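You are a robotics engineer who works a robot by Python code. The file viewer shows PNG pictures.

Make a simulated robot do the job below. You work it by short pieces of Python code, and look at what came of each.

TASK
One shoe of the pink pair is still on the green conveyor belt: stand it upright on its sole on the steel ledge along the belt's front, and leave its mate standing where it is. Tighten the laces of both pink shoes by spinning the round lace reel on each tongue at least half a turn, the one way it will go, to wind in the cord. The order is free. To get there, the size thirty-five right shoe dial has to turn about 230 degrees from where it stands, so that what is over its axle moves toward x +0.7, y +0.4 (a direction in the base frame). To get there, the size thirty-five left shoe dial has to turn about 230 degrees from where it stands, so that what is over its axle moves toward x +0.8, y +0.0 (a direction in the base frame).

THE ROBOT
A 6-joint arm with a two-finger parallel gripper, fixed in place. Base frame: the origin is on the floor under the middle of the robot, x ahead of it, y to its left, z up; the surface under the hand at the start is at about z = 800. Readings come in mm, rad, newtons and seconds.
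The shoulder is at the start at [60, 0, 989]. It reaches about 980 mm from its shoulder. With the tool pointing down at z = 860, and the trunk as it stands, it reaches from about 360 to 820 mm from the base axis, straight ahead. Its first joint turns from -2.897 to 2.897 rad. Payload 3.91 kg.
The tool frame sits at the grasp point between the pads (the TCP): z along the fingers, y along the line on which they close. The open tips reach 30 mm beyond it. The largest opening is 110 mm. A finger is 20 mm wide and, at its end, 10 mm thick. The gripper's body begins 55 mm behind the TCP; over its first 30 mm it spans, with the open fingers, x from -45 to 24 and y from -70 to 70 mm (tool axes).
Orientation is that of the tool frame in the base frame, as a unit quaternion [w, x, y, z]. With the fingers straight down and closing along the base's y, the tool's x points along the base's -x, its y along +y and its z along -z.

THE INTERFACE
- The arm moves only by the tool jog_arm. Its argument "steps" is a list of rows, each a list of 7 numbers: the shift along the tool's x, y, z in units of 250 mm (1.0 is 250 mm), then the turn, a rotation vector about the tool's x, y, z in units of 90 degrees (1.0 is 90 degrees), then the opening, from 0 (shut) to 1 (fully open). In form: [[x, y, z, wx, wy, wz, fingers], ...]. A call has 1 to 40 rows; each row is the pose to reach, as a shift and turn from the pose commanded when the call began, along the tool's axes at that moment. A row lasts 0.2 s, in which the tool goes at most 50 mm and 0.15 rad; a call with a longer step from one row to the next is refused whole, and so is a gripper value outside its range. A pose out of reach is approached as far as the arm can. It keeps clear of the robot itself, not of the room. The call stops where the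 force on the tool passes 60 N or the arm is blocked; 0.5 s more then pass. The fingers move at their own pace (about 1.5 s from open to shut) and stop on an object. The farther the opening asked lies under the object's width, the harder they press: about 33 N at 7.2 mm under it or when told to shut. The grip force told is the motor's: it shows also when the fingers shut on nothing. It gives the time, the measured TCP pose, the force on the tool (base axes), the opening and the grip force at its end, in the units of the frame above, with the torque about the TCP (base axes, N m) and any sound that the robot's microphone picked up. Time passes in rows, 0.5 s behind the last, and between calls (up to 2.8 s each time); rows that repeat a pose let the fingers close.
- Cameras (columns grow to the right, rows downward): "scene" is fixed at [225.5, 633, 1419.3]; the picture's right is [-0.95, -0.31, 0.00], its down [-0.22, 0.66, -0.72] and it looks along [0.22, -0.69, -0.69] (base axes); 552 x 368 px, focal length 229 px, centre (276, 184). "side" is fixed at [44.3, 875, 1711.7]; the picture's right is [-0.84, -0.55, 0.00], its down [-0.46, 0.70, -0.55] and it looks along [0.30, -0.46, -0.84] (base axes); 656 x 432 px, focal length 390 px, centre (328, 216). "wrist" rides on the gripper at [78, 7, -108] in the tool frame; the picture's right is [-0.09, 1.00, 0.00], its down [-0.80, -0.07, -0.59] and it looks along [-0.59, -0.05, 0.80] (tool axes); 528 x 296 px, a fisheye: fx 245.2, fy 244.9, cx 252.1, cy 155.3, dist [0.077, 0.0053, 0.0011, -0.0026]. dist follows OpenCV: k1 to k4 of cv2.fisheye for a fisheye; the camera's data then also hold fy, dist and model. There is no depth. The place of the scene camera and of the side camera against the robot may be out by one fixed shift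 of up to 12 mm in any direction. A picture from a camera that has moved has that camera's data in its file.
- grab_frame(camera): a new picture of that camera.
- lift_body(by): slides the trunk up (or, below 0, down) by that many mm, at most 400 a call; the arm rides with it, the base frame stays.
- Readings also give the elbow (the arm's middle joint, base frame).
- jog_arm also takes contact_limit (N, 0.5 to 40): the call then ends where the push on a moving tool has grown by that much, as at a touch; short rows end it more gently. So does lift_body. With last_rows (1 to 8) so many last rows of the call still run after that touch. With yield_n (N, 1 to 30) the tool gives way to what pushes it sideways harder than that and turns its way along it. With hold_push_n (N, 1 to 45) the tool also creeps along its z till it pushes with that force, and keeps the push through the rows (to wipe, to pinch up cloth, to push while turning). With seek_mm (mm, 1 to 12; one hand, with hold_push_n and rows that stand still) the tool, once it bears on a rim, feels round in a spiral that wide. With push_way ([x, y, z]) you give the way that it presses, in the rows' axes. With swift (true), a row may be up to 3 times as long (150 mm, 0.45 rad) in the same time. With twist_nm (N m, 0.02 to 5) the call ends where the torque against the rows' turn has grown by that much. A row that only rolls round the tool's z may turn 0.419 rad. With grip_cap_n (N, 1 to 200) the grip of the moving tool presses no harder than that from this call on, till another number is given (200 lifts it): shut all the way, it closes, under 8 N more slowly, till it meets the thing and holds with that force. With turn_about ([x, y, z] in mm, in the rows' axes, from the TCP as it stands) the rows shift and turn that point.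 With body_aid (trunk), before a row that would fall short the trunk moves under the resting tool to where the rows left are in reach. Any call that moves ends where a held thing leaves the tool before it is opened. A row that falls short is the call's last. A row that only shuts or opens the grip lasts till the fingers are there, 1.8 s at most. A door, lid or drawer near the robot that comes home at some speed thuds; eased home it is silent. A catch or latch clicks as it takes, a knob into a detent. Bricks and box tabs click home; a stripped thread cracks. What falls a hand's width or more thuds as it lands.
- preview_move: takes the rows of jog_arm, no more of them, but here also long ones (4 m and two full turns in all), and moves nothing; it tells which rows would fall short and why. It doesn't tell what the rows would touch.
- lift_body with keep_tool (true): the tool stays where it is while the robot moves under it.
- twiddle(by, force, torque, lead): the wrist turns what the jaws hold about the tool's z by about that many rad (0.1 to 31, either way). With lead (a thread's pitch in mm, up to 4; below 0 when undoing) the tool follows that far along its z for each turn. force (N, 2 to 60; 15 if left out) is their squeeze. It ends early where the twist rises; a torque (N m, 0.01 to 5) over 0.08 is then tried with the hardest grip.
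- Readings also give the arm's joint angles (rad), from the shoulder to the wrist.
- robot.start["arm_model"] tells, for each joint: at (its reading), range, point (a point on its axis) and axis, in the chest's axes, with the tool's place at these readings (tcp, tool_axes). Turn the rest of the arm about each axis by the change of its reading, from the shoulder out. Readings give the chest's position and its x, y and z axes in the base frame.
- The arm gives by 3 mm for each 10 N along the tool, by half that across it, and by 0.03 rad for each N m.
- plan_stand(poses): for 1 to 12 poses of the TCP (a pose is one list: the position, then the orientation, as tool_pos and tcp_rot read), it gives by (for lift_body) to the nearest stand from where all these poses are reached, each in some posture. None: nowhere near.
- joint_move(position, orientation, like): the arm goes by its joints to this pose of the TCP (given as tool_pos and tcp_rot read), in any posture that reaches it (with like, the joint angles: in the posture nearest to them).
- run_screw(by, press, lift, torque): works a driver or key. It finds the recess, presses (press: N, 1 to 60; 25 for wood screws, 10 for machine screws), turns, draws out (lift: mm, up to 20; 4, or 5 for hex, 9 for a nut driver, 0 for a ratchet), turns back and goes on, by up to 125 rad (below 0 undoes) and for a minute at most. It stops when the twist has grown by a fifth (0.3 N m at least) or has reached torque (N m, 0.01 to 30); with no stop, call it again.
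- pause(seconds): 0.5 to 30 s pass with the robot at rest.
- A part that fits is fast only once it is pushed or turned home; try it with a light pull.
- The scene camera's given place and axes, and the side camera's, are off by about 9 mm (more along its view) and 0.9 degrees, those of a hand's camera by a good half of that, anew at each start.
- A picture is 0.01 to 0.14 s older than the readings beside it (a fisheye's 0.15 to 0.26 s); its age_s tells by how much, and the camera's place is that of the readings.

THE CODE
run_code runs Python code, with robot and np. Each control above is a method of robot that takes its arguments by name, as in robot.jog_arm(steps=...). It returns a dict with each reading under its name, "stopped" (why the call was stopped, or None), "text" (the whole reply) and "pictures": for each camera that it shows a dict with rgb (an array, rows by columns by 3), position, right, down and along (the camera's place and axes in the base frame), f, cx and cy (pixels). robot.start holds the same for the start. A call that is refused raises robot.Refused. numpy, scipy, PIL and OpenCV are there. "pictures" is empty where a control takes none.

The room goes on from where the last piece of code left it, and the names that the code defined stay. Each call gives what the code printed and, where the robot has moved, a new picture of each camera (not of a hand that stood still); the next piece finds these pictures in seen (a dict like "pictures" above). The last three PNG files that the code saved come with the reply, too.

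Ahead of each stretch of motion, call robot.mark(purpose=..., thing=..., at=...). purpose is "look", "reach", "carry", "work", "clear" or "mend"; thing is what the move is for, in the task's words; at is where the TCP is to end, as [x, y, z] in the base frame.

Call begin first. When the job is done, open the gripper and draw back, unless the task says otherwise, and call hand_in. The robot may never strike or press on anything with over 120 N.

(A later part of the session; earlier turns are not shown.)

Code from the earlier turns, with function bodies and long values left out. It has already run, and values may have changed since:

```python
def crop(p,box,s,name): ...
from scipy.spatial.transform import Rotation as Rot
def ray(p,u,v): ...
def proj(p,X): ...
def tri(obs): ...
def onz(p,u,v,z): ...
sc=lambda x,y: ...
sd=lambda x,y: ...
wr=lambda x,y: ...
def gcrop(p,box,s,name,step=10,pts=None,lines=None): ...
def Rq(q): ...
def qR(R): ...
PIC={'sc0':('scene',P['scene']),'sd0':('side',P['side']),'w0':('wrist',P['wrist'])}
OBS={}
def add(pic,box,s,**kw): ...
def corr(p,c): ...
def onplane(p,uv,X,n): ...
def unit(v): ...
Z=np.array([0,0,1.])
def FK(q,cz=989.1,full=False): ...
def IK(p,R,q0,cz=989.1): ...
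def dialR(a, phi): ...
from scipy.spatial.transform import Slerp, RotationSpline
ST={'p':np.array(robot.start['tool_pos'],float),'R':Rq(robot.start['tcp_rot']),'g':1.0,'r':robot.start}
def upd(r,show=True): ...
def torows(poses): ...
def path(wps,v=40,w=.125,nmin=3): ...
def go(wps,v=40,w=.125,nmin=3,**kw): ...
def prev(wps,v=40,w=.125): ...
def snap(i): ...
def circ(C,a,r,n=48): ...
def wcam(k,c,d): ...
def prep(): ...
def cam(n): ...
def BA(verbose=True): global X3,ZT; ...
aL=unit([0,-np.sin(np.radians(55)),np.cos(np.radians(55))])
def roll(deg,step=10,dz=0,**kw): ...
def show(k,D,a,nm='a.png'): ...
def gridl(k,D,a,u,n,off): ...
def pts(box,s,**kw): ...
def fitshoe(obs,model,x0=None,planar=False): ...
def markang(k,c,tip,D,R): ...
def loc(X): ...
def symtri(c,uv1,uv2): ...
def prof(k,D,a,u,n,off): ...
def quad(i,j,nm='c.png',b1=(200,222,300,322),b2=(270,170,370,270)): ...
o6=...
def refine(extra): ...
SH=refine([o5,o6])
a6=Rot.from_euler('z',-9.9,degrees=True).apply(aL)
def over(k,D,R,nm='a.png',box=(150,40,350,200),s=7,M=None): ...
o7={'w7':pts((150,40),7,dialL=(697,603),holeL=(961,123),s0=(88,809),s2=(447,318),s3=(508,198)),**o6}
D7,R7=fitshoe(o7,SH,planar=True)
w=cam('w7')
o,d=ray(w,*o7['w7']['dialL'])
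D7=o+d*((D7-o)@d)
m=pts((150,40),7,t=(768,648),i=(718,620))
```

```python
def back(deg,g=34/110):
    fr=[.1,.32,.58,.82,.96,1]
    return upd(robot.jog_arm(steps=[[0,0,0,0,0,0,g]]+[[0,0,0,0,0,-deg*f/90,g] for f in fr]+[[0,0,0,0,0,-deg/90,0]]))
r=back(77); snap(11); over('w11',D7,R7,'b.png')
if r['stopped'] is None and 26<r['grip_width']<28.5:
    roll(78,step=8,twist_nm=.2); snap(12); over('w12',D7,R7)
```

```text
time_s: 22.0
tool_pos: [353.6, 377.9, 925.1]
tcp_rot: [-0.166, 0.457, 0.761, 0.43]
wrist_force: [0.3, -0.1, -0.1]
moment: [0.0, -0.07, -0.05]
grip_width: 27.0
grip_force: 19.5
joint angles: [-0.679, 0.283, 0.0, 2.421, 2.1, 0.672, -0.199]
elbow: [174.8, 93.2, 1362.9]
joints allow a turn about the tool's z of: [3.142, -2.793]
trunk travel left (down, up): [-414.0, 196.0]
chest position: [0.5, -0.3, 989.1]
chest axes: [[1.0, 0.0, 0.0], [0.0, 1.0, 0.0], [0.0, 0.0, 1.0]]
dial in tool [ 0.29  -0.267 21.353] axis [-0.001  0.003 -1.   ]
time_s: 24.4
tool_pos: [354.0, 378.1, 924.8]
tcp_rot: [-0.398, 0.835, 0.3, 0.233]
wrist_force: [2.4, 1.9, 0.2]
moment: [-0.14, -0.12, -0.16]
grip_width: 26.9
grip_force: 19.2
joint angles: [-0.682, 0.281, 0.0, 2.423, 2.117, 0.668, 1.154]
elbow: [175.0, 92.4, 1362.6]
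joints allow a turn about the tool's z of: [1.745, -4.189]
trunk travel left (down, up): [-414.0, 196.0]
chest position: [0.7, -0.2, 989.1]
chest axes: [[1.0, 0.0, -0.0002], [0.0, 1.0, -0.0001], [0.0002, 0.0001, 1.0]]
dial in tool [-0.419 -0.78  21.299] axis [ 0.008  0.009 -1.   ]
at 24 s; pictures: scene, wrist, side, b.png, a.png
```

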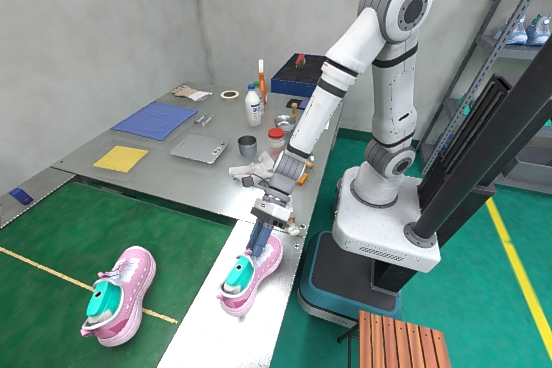

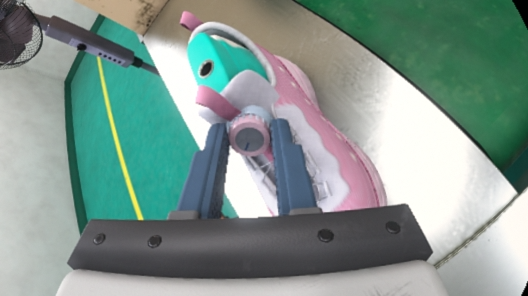

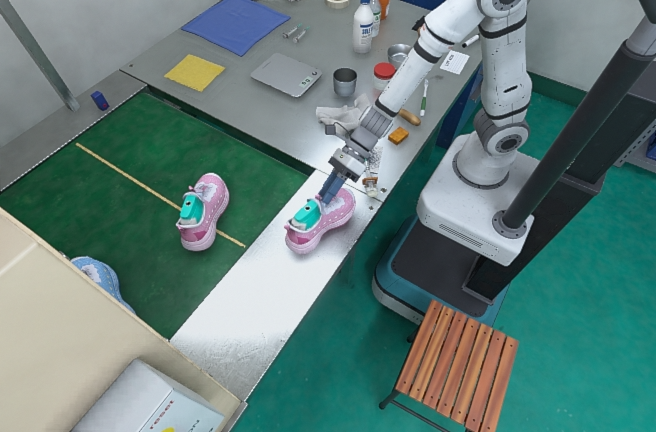

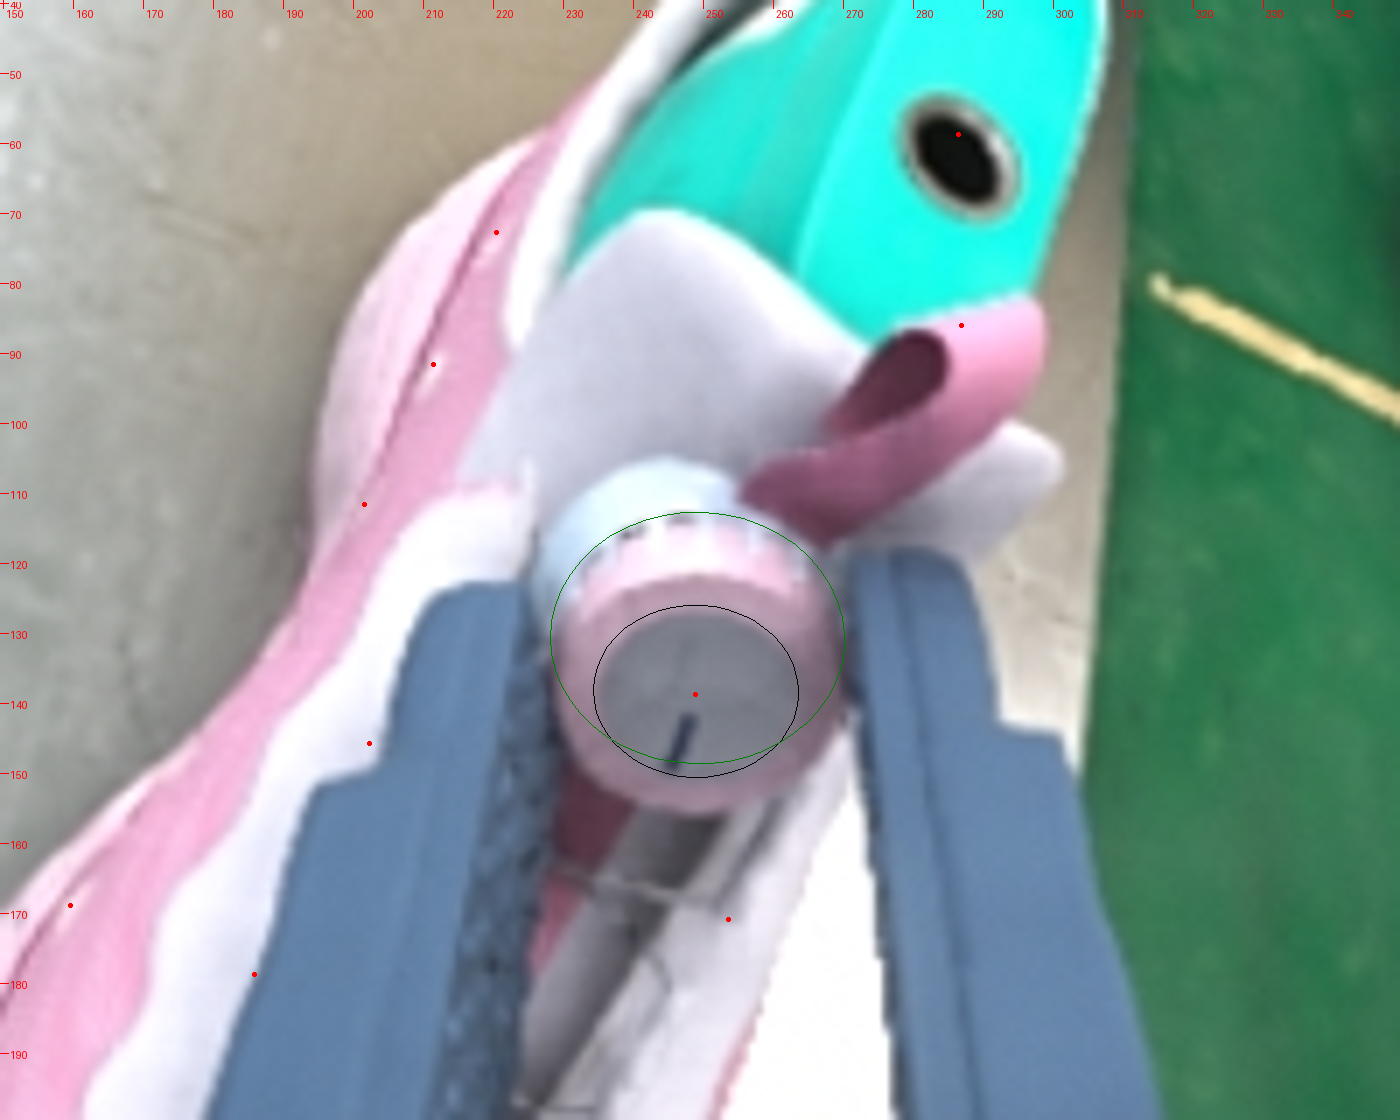

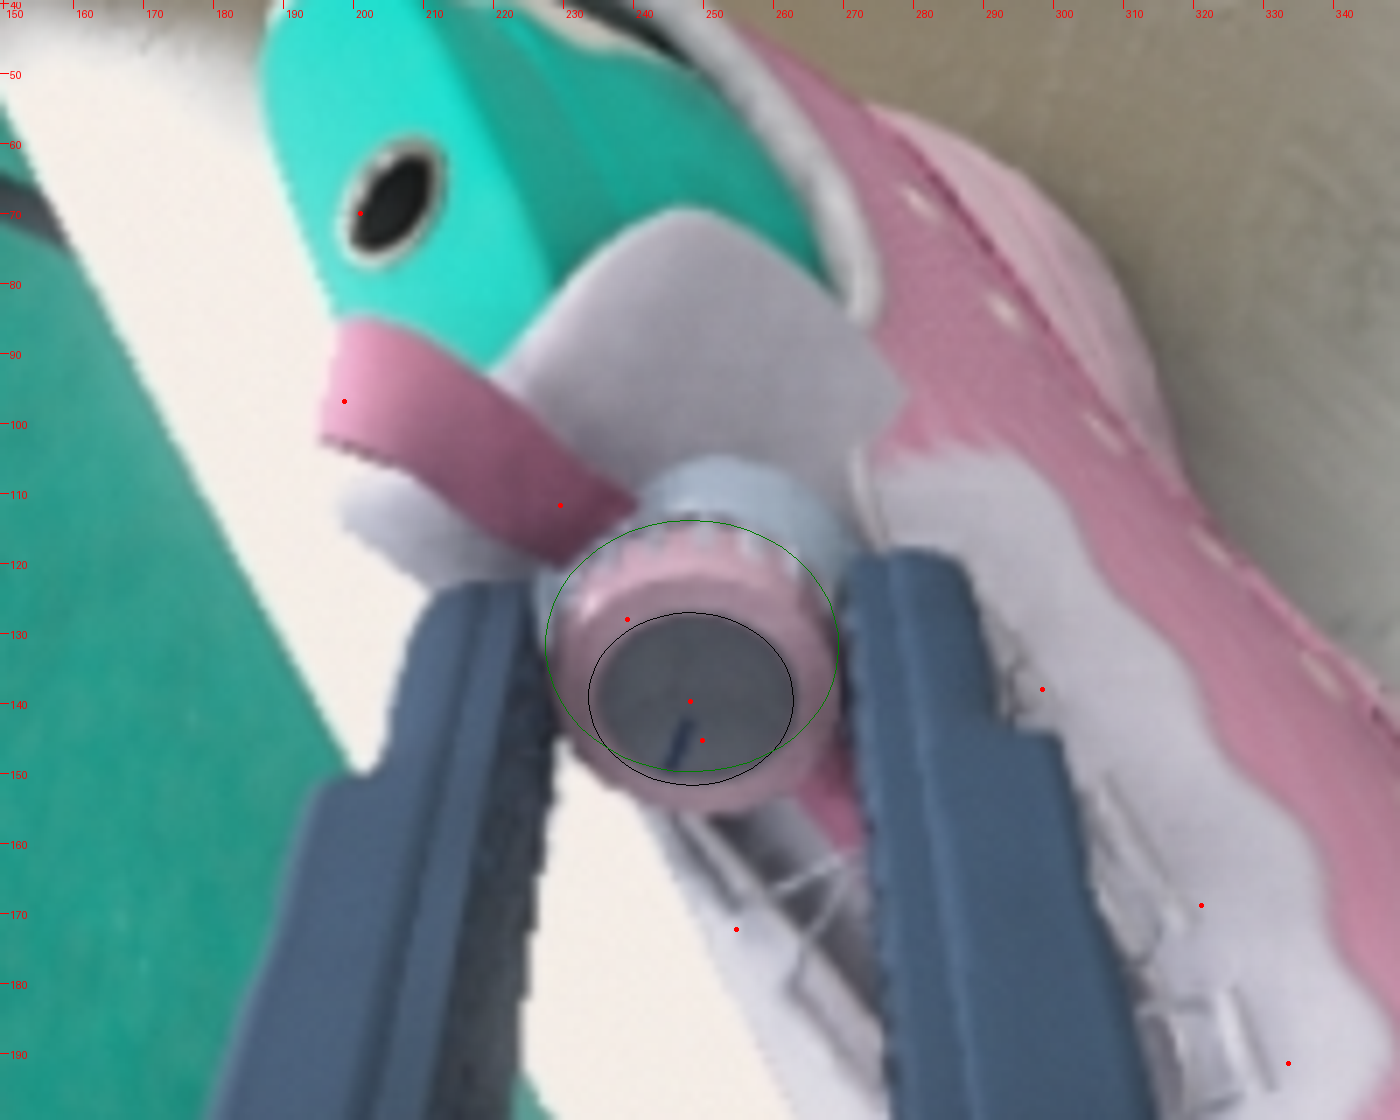

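```python
r=back(78); snap(13); over('w13',D7,R7,'b.png')
if r['stopped'] is None and 26<r['grip_width']<28.5:
    roll(77,step=8,twist_nm=.2); snap(14); over('w14',D7,R7)
gcrop(PIC['w11'][1],(335,30,465,200),7,'c.png',pts=proj(cam('w11'),[X3[n] for n in('dialB','holeB','ttB','htB')]))
```

```text
time_s: 27.1
tool_pos: [353.7, 377.9, 925.0]
tcp_rot: [-0.167, 0.456, 0.76, 0.433]
wrist_force: [0.1, -0.5, 0.5]
moment: [-0.05, 0.0, 0.04]
grip_width: 27.0
grip_force: 19.7
joint angles: [-0.675, 0.286, 0.0, 2.421, 2.101, 0.682, -0.204]
elbow: [175.9, 94.3, 1362.5]
joints allow a turn about the tool's z of: [3.142, -2.793]
trunk travel left (down, up): [-414.0, 196.0]
chest position: [0.5, -0.3, 989.1]
chest axes: [[1.0, 0.0, 0.0], [0.0, 1.0, 0.0], [0.0, 0.0, 1.0]]
dial in tool [ 0.622 -0.356 21.37 ] axis [ 0.004  0.005 -1.   ]
time_s: 29.5
tool_pos: [354.1, 378.1, 924.8]
tcp_rot: [-0.397, 0.831, 0.309, 0.236]
wrist_force: [3.3, 0.9, 1.0]
moment: [-0.04, -0.15, -0.1]
grip_width: 26.9
grip_force: 19.5
joint angles: [-0.681, 0.283, 0.0, 2.421, 2.11, 0.67, 1.136]
elbow: [176.1, 90.0, 1363.7]
joints allow a turn about the tool's z of: [1.745, -4.014]
trunk travel left (down, up): [-414.0, 196.0]
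chest position: [0.8, -0.2, 989.1]
chest axes: [[1.0, 0.0, -0.0003], [0.0, 1.0, 0.0], [0.0003, 0.0, 1.0]]
dial in tool [-0.502 -0.527 21.065] axis [ 0.007  0.005 -1.   ]
at 29 s; pictures: scene, wrist, side, b.png, a.png, c.png
```

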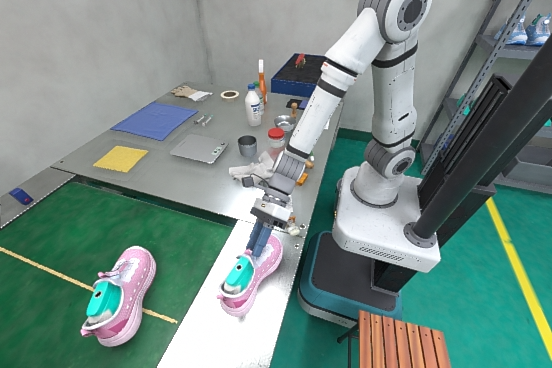

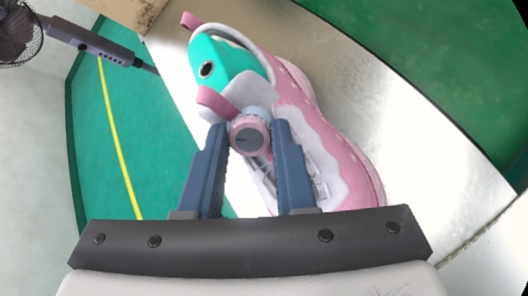

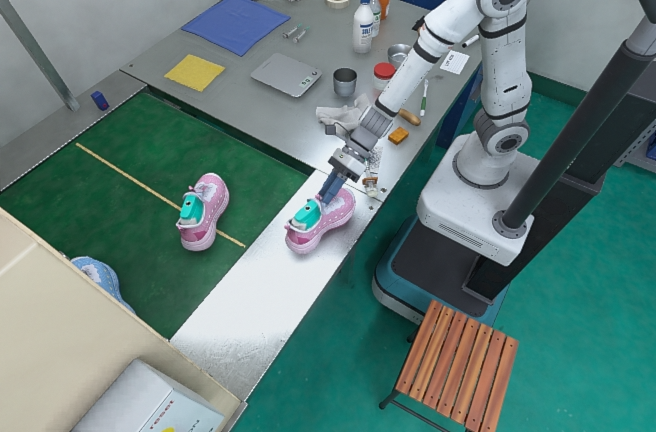

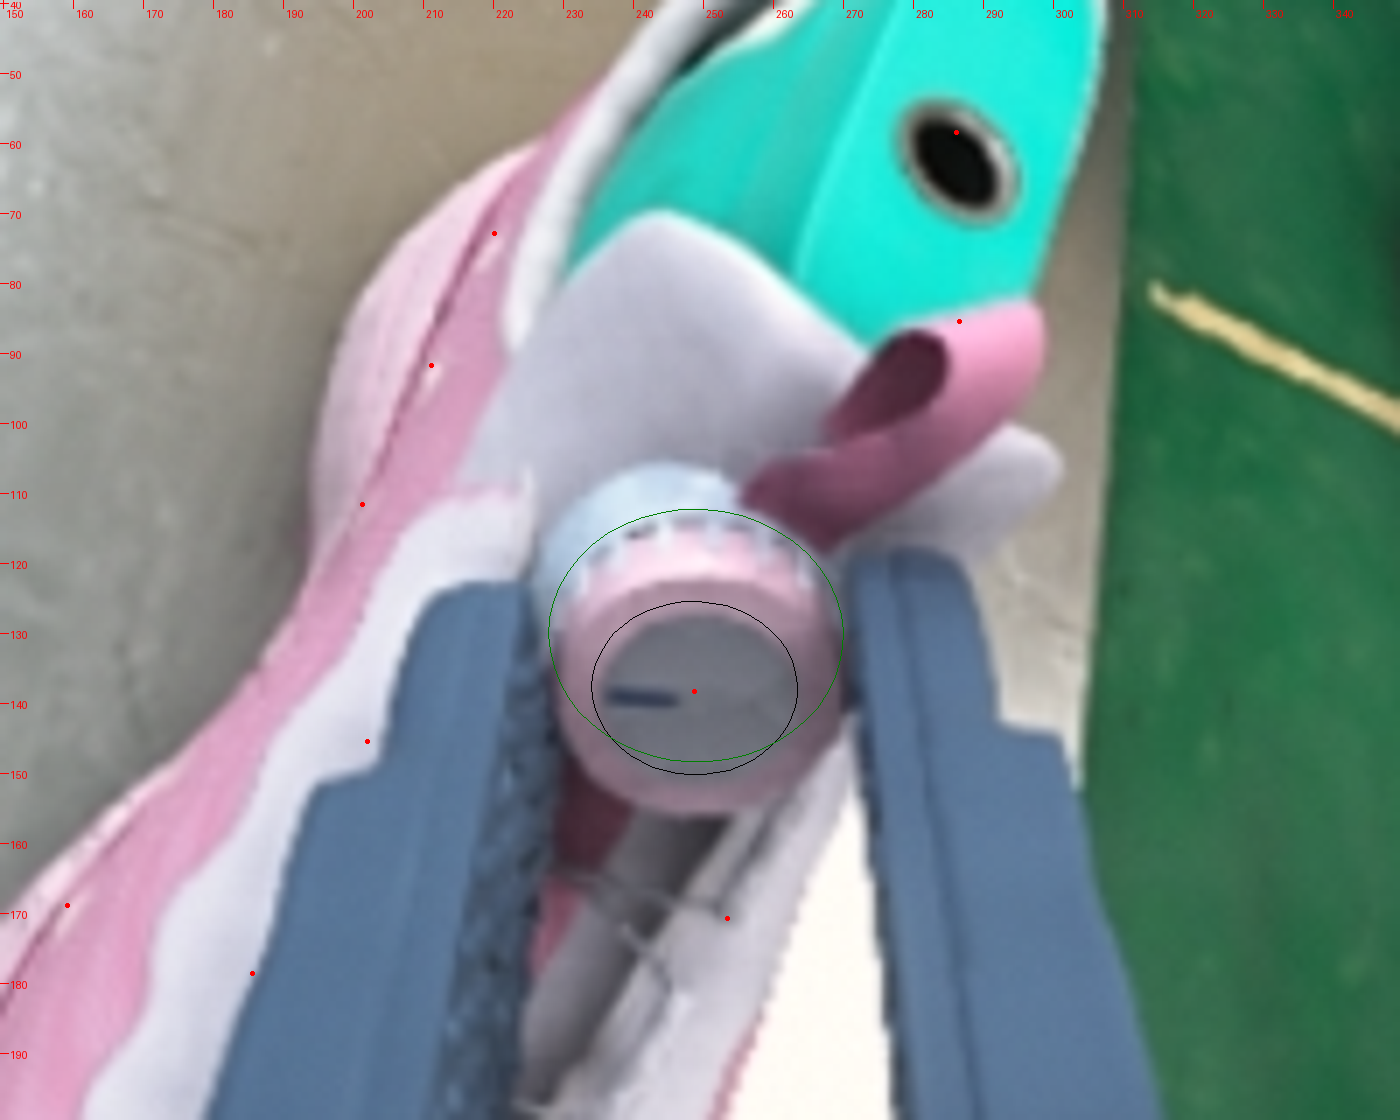

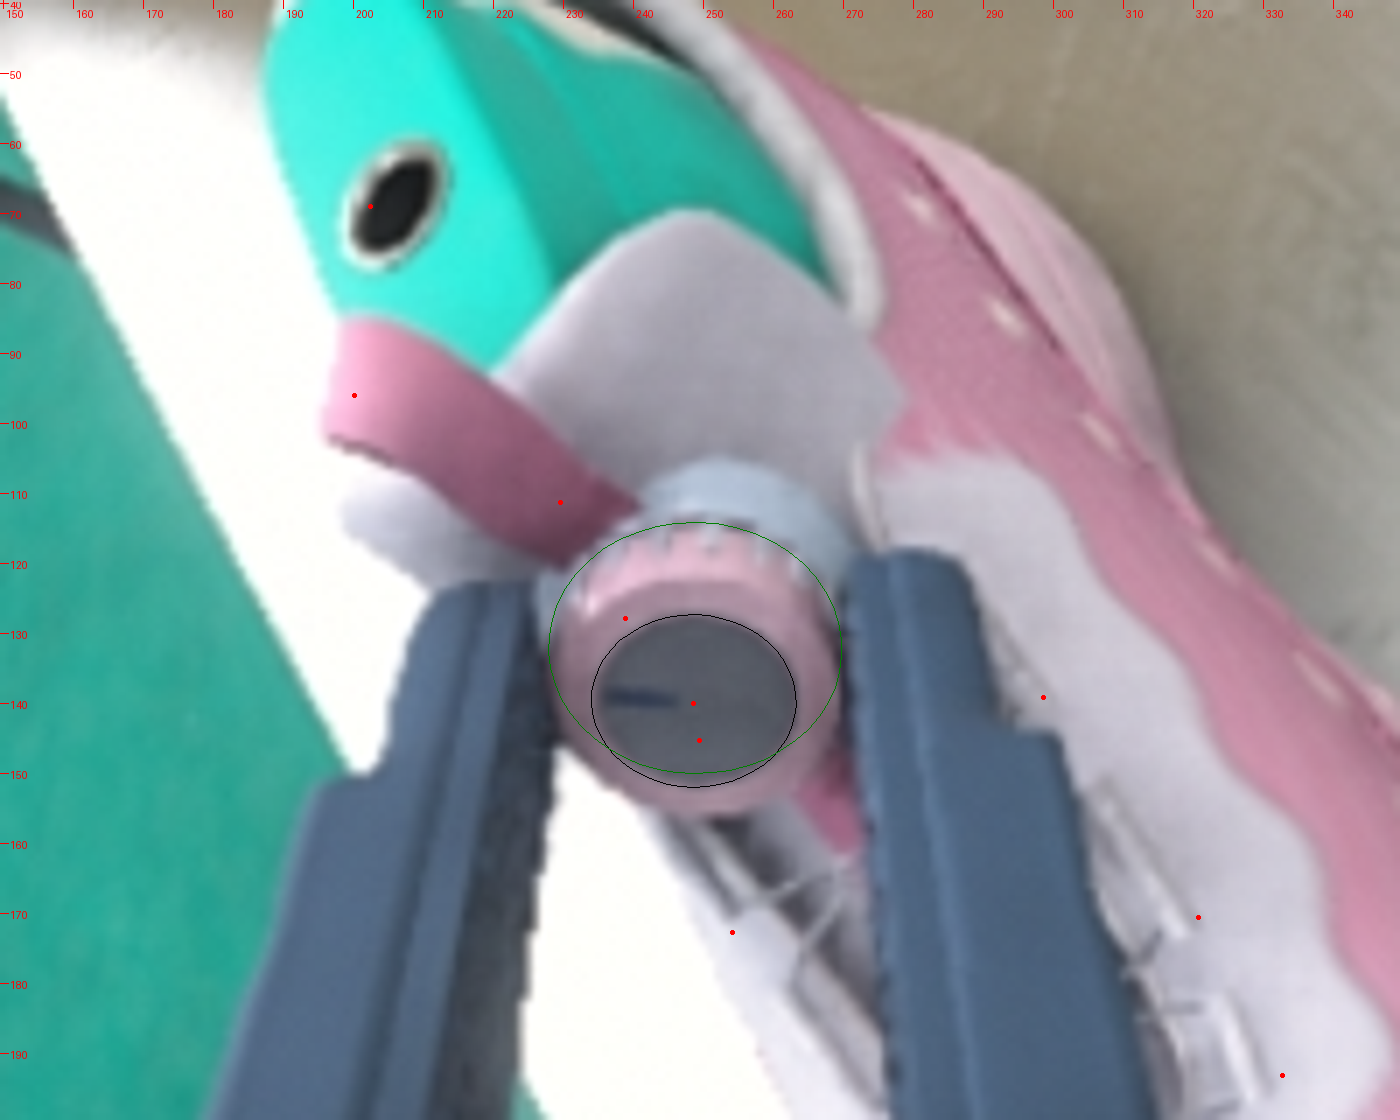

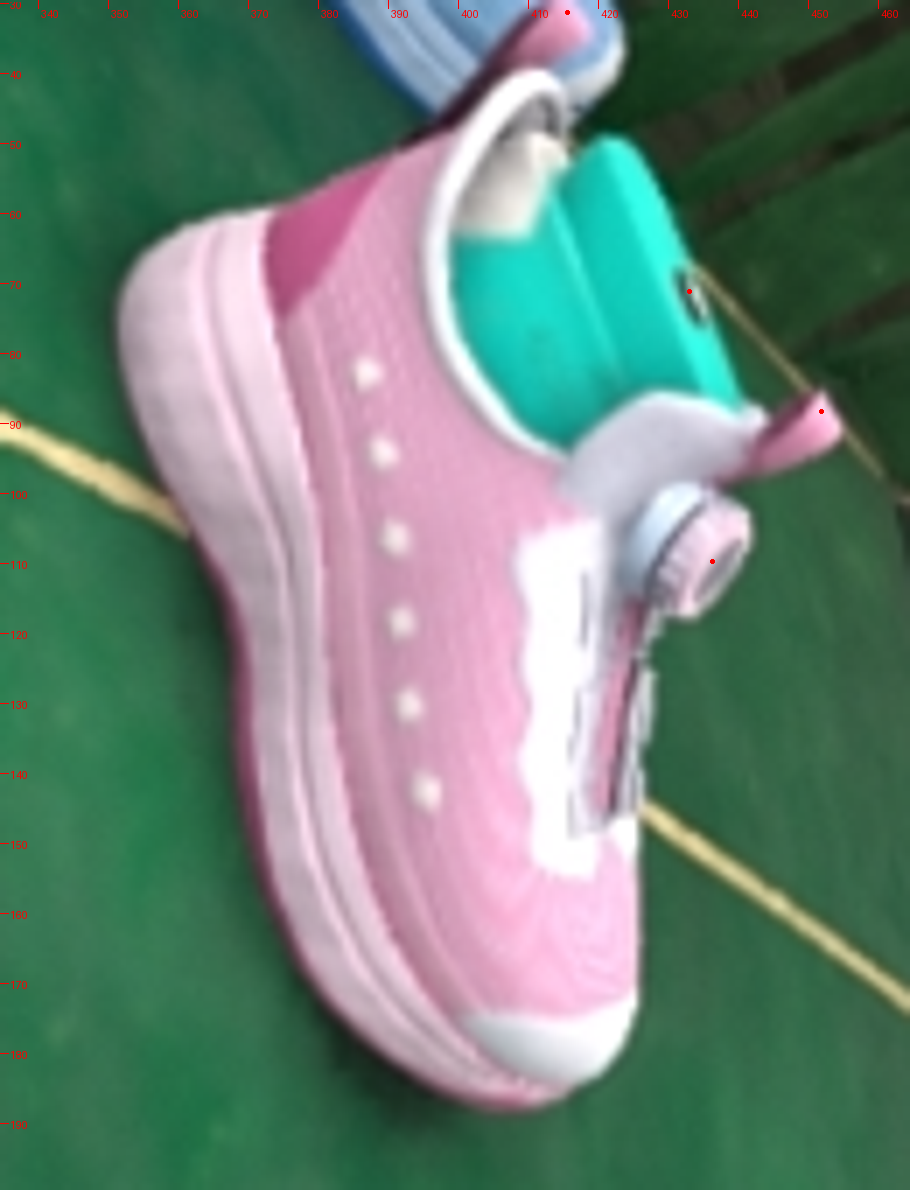

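```python
m=pts((150,40),7,t=(605,695),i=(680,701));print('mark14',markang('w14',m['i'],m['t'],D7,R7),'start 87')
def T7(**o): return tri([(cam(k),*pts((150,40),7,a=v)['a']) for k,v in o.items()])
H7=T7(w8=(968,161),w9=(787,88),w10=(394,200))[0]; f7=R7@[0,-1,0];n7=R7@[1,0,0]
def hl(X): v=X-H7;return np.round([v@f7,v@n7,v[2]],1)
print('hole',H7,'dial',hl(D7))
for n,o in dict(wingL=dict(w8=(675,210),w9=(505,257),w10=(343,510)),wingR=dict(w8=(1068,455),w9=(997,342),w10=(688,205))).items(): X,e=T7(**o);print(n,hl(X),e)
for uv in [(645,250),(650,100),(660,10),(915,300),(918,100)]: print('top edge',hl(onz(cam('w9'),*pts((150,40),7,a=uv)['a'],H7[2])))
add('w11',(335,30),7,holeB=(693,296),dialB=(718,566),ttB=(822,420),htB=(565,25))
add('w11',(150,40),7,yend=(1153,283))
for k in ['w5','w6','w7','w8','w9','w10','w12','w13','w14']: pass
for n in['holeB','dialB','ttB','htB','yend']:
    X3[n]=tri([(cam(k),*uv) for k,uv in OBS[n].items()])[0];print(n,X3[n])
HB=X3['holeB'];fB=unit((X3['dialB']-X3['htB'])*[1,1,0]);nB=np.cross(Z,fB);print(fB,np.degrees(np.arctan2(fB[0],-fB[1])))
for n,uv,off in[('topback',(600,140),-9),('topfront',(705,395),-12),('crease back',(555,205),-12),('crease front',(630,385),-13),('wing',(660,392),-22),('wing low',(560,470),-28),('collar low',(450,345),-28),('toe',(540,1100),0),('heel',(190,222),-10)]:
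    X=onplane(cam('w11'),pts((335,30),7,a=uv)['a'],HB+nB*off,nB)-HB;print(n,round(X@fB,1),round(X[2],1))
s=cam('sd0');print('tunnel',onz(s,241,400,801),onz(s,169,341,801),onz(cam('w1'),322,58,801),onz(cam('w2'),344,31,801),onz(cam('w2'),312,85,801))
def graspR(f,th,lat):
    n=np.cross(Z,f); z=-(Z*np.cos(np.radians(th))+f*np.sin(np.radians(th))); x=unit(-f+(f@z)*z)
    R=np.stack([x,np.cross(z,x),z],1); return Rot.from_rotvec(f*np.radians(lat)).as_matrix()@R
q0=np.array([-.7,1.1,0,.6,0,1.2,1.5])
for th in(15,25,35):
    for lat in(8,10,12,14):
        R=graspR(fB,th,lat);p=HB+fB*-10-Z*10-R[:,2]*20;q,e=IK(p,R,q0);print(th,lat,R[:,2],q,round(e,1),np.linalg.norm(p-R[:,2]*205-[60,0,989]).round())
for ph in(-38,39): print(IK(np.array([370,700,913])+aL*21,dialR(aL,ph),[-1,.6,0,1.5,1.5,.5,1]))
```

```text
mark14 319.5538042129173 start 87
hole [367.703 451.99  928.787] dial [ 57.9  -2.1 -16. ]
wingL [ 20.5 -23.1  -5.2] [0.333 0.423 0.131]
wingR [19.8 22.7 -7.5] [1.78  0.763 1.142]
top edge [ 22.  -10.8   0. ]
top edge [  4.5 -12.3   0. ]
top edge [ -7.3 -12.6   0. ]
top edge [22.9 13.5  0. ]
top edge [-0.9 13.   0. ]
holeB [626.699 599.405 920.152]
dialB [654.199 549.012 903.916]
ttB [641.724 567.314 938.   ]
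htB [595.034 661.536 919.198]
yend [491.361 575.665 793.72 ]
[ 0.465 -0.885 -0.   ] 27.735106099427014
topback -37.4 -2.7
topfront 23.5 -1.6
crease back -28.4 -17.4
crease front 15.3 -16.4
wing 20.7 -7.5
wing low 28.5 -32.7
collar low -6.8 -46.9
toe 168.9 -96.5
heel -70.9 -109.7
tunnel [255.42  873.039 801.   ] [475.411 867.056 801.   ] [485.081 877.69  801.   ] [256.477 882.385 801.   ] [420.887 890.709 801.   ]
15 8 [-0.001  0.292 -0.957] [-0.768  1.305  0.     0.196  0.216  1.387  1.829] 13.7 793.0
15 10 [ 0.028  0.307 -0.951] [-0.77   1.305  0.     0.196  0.206  1.372  1.824] 8.7 786.0
15 12 [ 0.057  0.323 -0.945] [-0.773  1.305  0.     0.196  0.196  1.357  1.819] 3.6 779.0
15 14 [ 0.086  0.338 -0.937] [-0.776  1.233  0.     0.347  0.191  1.26   1.799] 0.0 771.0
25 8 [-0.085  0.433 -0.897] [-0.721  1.32   0.     0.196  0.398  1.373  1.753] 6.9 784.0
25 10 [-0.057  0.447 -0.893] [-0.723  1.32   0.     0.196  0.391  1.359  1.741] 2.1 777.0
25 12 [-0.03   0.462 -0.887] [-0.726  1.223  0.     0.398  0.397  1.237  1.688] 0.0 770.0
25 14 [-0.003  0.476 -0.879] [-0.728  1.159  0.     0.532  0.404  1.14   1.647] 0.0 763.0
35 8 [-0.166  0.561 -0.811] [-0.678  1.343  0.     0.196  0.585  1.367  1.67 ] 1.8 776.0
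35 10 [-0.141  0.574 -0.807] [-0.679  1.248  0.     0.394  0.597  1.258  1.592] 0.0 770.0
35 12 [-0.116  0.587 -0.801] [-0.681  1.189  0.     0.52   0.611  1.175  1.534] 0.0 764.0
35 14 [-0.092  0.6   -0.795] [-0.682  1.147  0.     0.609  0.625  1.107  1.484] 0.0 757.0
(array([-1.029,  0.742,  0.   ,  1.55 ,  1.648,  0.438,  0.49 ]), np.float64(1.7534102406768695e-13))
(array([-1.029,  0.742,  0.   ,  1.55 ,  1.648,  0.438,  1.833]), np.float64(1.1546072956149287e-13))
at 29 s; pictures: none, as the robot has not moved
```

```python
fB=Rot.from_euler('z',27,degrees=True).apply([0,-1,0]);nB=np.cross(Z,fB)
RG=graspR(fB,35,10); PG=HB+fB*-6-Z*16-RG[:,2]*30
ST['g']=36/110
wp=[(ST['p']+a6*32,ST['R'],38/110),(np.array([400,352,992.]),Slerp([0,1],Rot.from_matrix([ST['R'],RG]))(.2).as_matrix(),44/110),(PG-RG[:,2]*70,RG,60/110)]
prev(wp+[(PG,RG,60/110)]); print(PG)
```

```text
16 rows: every row is in reach
0 [351. 365. 932.] [-0.653  0.25   0.     2.449  2.072  0.68   1.155] 0.0
3 [397. 352. 992.] [-0.528  0.182  0.     2.266  1.518  0.714  1.427] 0.0
6 [489. 386. 991.] [-0.489  0.401  0.     1.89   1.174  0.825  1.425] 0.0
9 [588. 464. 989.] [-0.535  0.71   0.     1.316  0.861  0.987  1.495] 0.0
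12 [637. 544. 985.] [-0.613  1.059  0.     0.621  0.619  1.255  1.538] 0.0
15 [628. 587. 928.] [-0.668  1.2    0.     0.488  0.606  1.22   1.567] 0.0
[627.985 587.482 928.354]
at 29 s; pictures: scene, wrist, side
```

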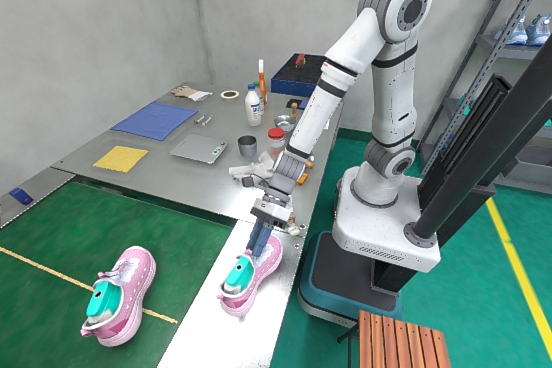

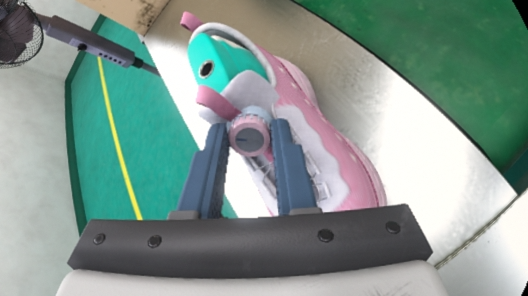

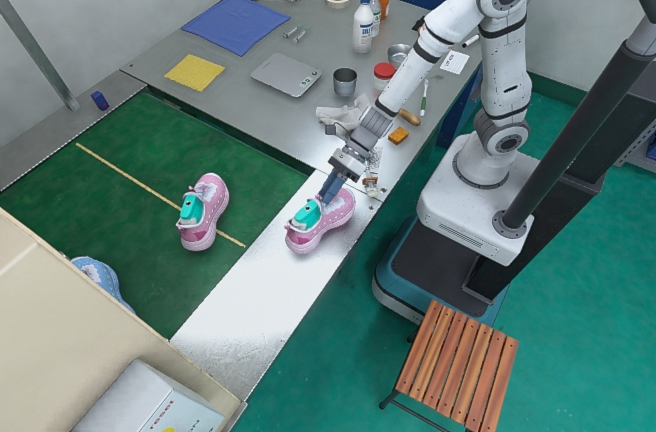

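```python
robot.mark(purpose='clear',thing='lace reel of the pink shoe on the ledge',at=(ST['p']+a6*20).tolist())
upd(robot.jog_arm(steps=[[0,0,0,0,0,0,34/110],[0,0,-7/250,0,0,0,34/110],[0,0,-22/250,0,0,0,34/110]]),False);ST['g']=34/110; snap(15)
robot.mark(purpose='reach',thing='pink shoe on the conveyor belt',at=PG.tolist())
go([(np.array([385,352,990.]),Slerp([0,1],Rot.from_matrix([ST['R'],RG]))(.2).as_matrix(),42/110),(PG-RG[:,2]*80,RG,60/110)],grip_cap_n=200); snap(16)
over('w15',D7,R7,'b.png')
gcrop(PIC['w16'][1],(150,20,350,200),7,'a.png',pts=proj(cam('w16'),[X3[n] for n in('dialB','holeB','ttB','htB')]))
```

```text
time_s: 34.5
tool_pos: [638.5, 541.8, 992.7]
tcp_rot: [-0.213, 0.473, 0.825, 0.226]
wrist_force: [0.2, 0.6, 0.8]
moment: [-0.03, 0.0, -0.01]
grip_width: 58.2
grip_force: 0.0
joint angles: [-0.611, 1.07, 0.0, 0.572, 0.607, 1.293, 1.541]
elbow: [361.2, 212.6, 1146.2]
joints allow a turn about the tool's z of: [1.396, -4.538]
trunk travel left (down, up): [-414.0, 196.0]
chest position: [0.6, -0.3, 989.1]
chest axes: [[1.0, 0.0, -0.0001], [0.0, 1.0, 0.0], [0.0001, 0.0, 1.0]]
dial in tool [-0.592  0.478 42.968] axis [ 0.007  0.006 -1.   ]
at 34 s; pictures: scene, wrist, side, b.png, a.png
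```

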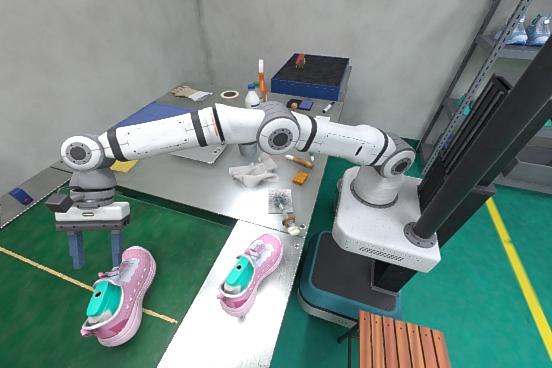

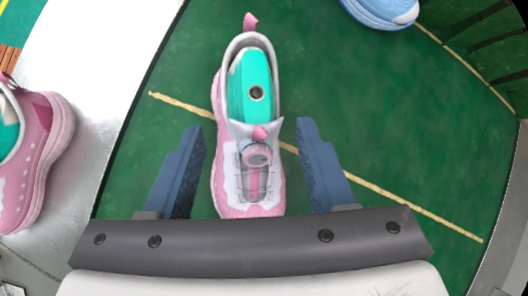

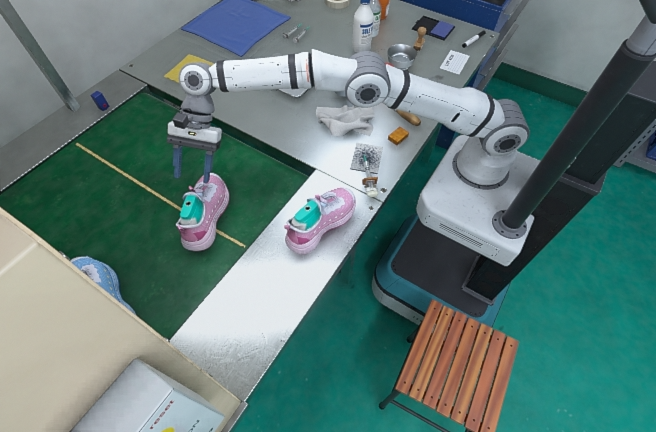

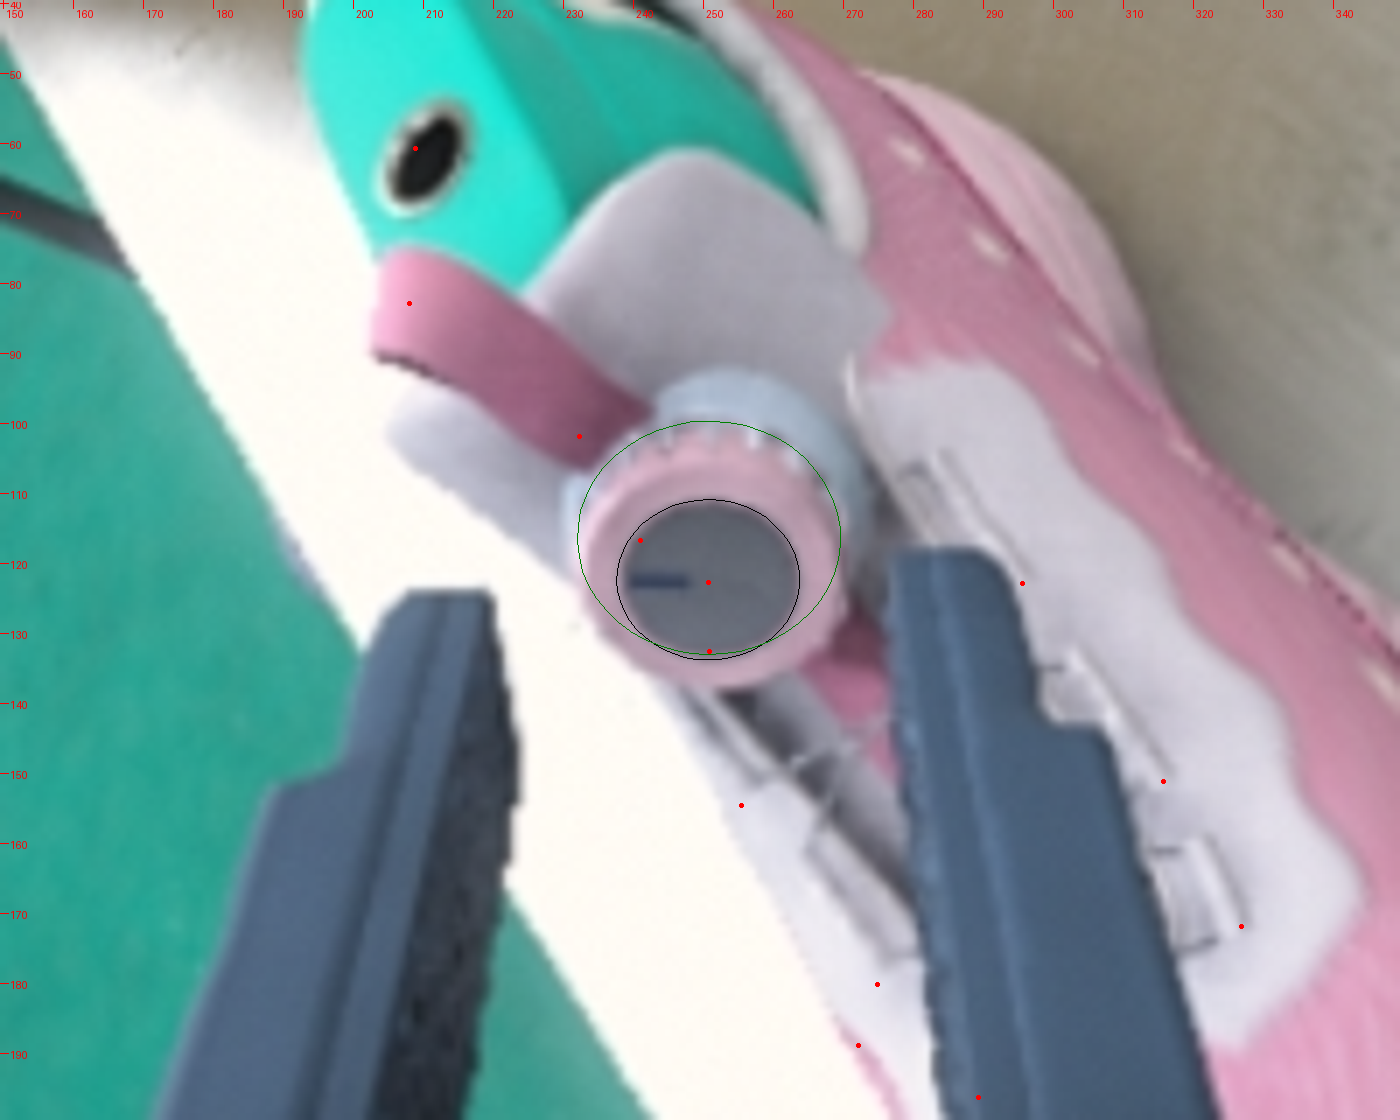

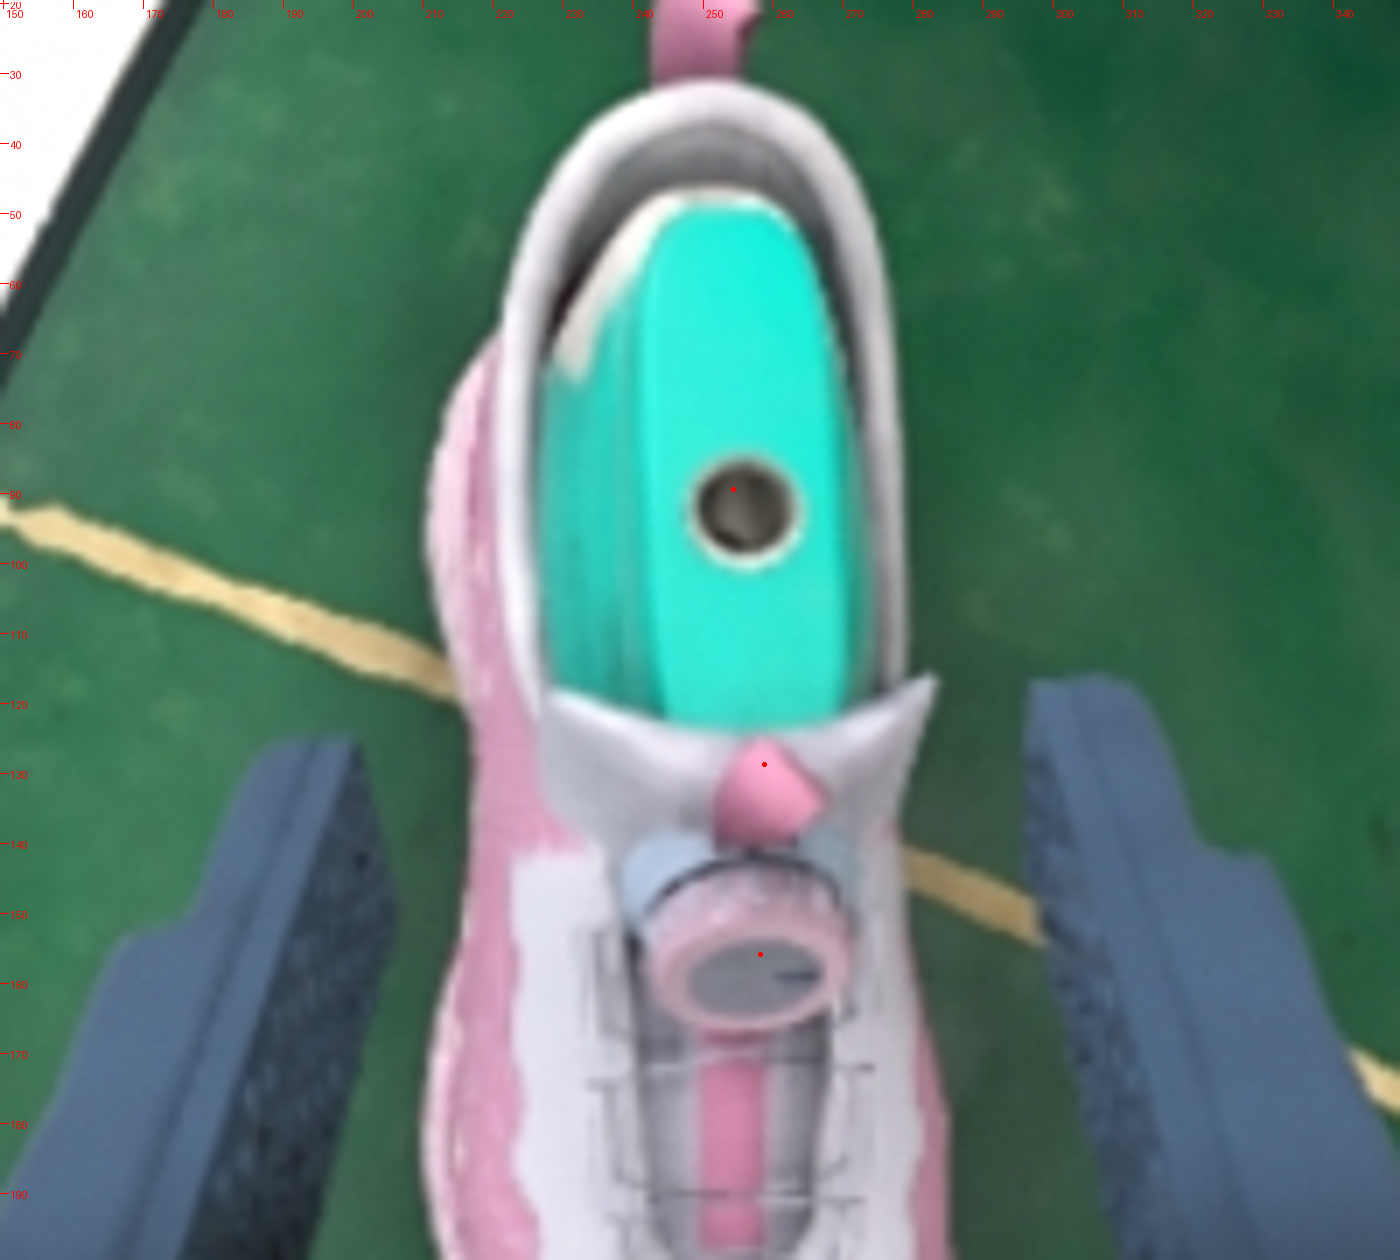

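```python
w=cam('w16');q=pts((150,20),7,h=(746,512),d=(755,976),back=(722,205),w1=(548,690),w2=(936,675),mi=(775,975),mt=(820,973))
HB=onz(w,*q['h'],920.3);DB=onz(w,*q['d'],904.3);BK=onz(w,*q['back'],920.3)
print(HB,DB,BK,onz(w,*q['w1'],914),onz(w,*q['w2'],914))
for a,b in((DB,HB),(HB,BK),(DB,BK)): v=a-b;print(np.degrees(np.arctan2(v[0],-v[1])))
v=DB-BK;yawB=np.degrees(np.arctan2(v[0],-v[1]));RB=Rot.from_euler('z',yawB,degrees=True).as_matrix()
print('markB',markang('w16',q['mi'],q['mt'],DB,RB))
fB=RB@[0,-1,0];nB=np.cross(Z,fB)
RG=graspR(fB,35,9.5); PG=HB+fB*-7-Z*16.5-RG[:,2]*30
prev([(PG,RG,52/110)],v=20)
```

```text
[629.198 597.365 920.3  ] [654.645 546.157 904.3  ] [610.785 632.909 920.3  ] [615.792 568.317 914.   ] [659.593 590.022 914.   ]
26.42488716362968
27.384967480202278
26.820227586956232
markB 92.50236728795991
6 rows: every row is in reach
0 [638. 546. 987.] [-0.615  1.077  0.     0.577  0.609  1.282  1.54 ] 0.0
3 [632. 575. 944.] [-0.651  1.172  0.     0.5    0.605  1.247  1.567] 0.0
5 [630. 586. 928.] [-0.665  1.22   0.     0.448  0.602  1.244  1.584] 0.0
at 34 s; pictures: scene, wrist, side
```

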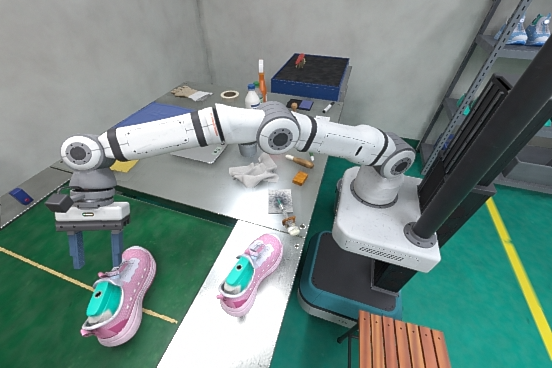

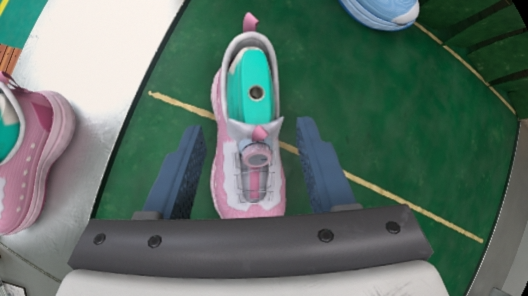

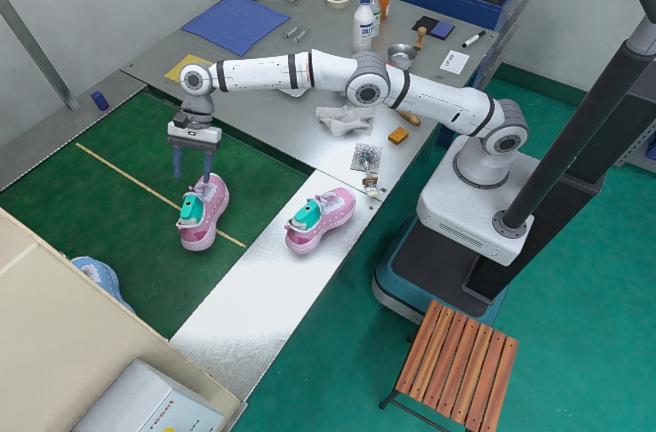

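```python
robot.mark(purpose='reach',thing='pink shoe on the conveyor belt',at=PG.tolist())
ST['p'],ST['R']=w['tp'].copy(),w['tR'].copy()
go([(PG,RG,58/110)],v=16); snap(17)
gcrop(PIC['w17'][1],(150,40,350,220),7,'a.png',pts=proj(cam('w17'),[HB,DB,BK]))
quad(16,17,b1=(60,240,170,350),b2=(150,150,250,250))
```

```text
time_s: 36.3
tool_pos: [630.6, 585.7, 928.7]
tcp_rot: [-0.213, 0.476, 0.823, 0.226]
wrist_force: [0.3, -0.9, 0.2]
moment: [0.05, 0.01, 0.02]
grip_width: 58.2
grip_force: 0.1
joint angles: [-0.665, 1.208, 0.0, 0.471, 0.602, 1.229, 1.576]
elbow: [364.3, 239.2, 1094.4]
joints allow a turn about the tool's z of: [1.396, -4.538]
trunk travel left (down, up): [-414.0, 196.0]
chest position: [0.8, -0.2, 989.1]
chest axes: [[1.0, 0.0, -0.0003], [0.0, 1.0, -0.0001], [0.0003, 0.0001, 1.0]]
at 36 s; pictures: scene, wrist, side, a.png, c.png
```

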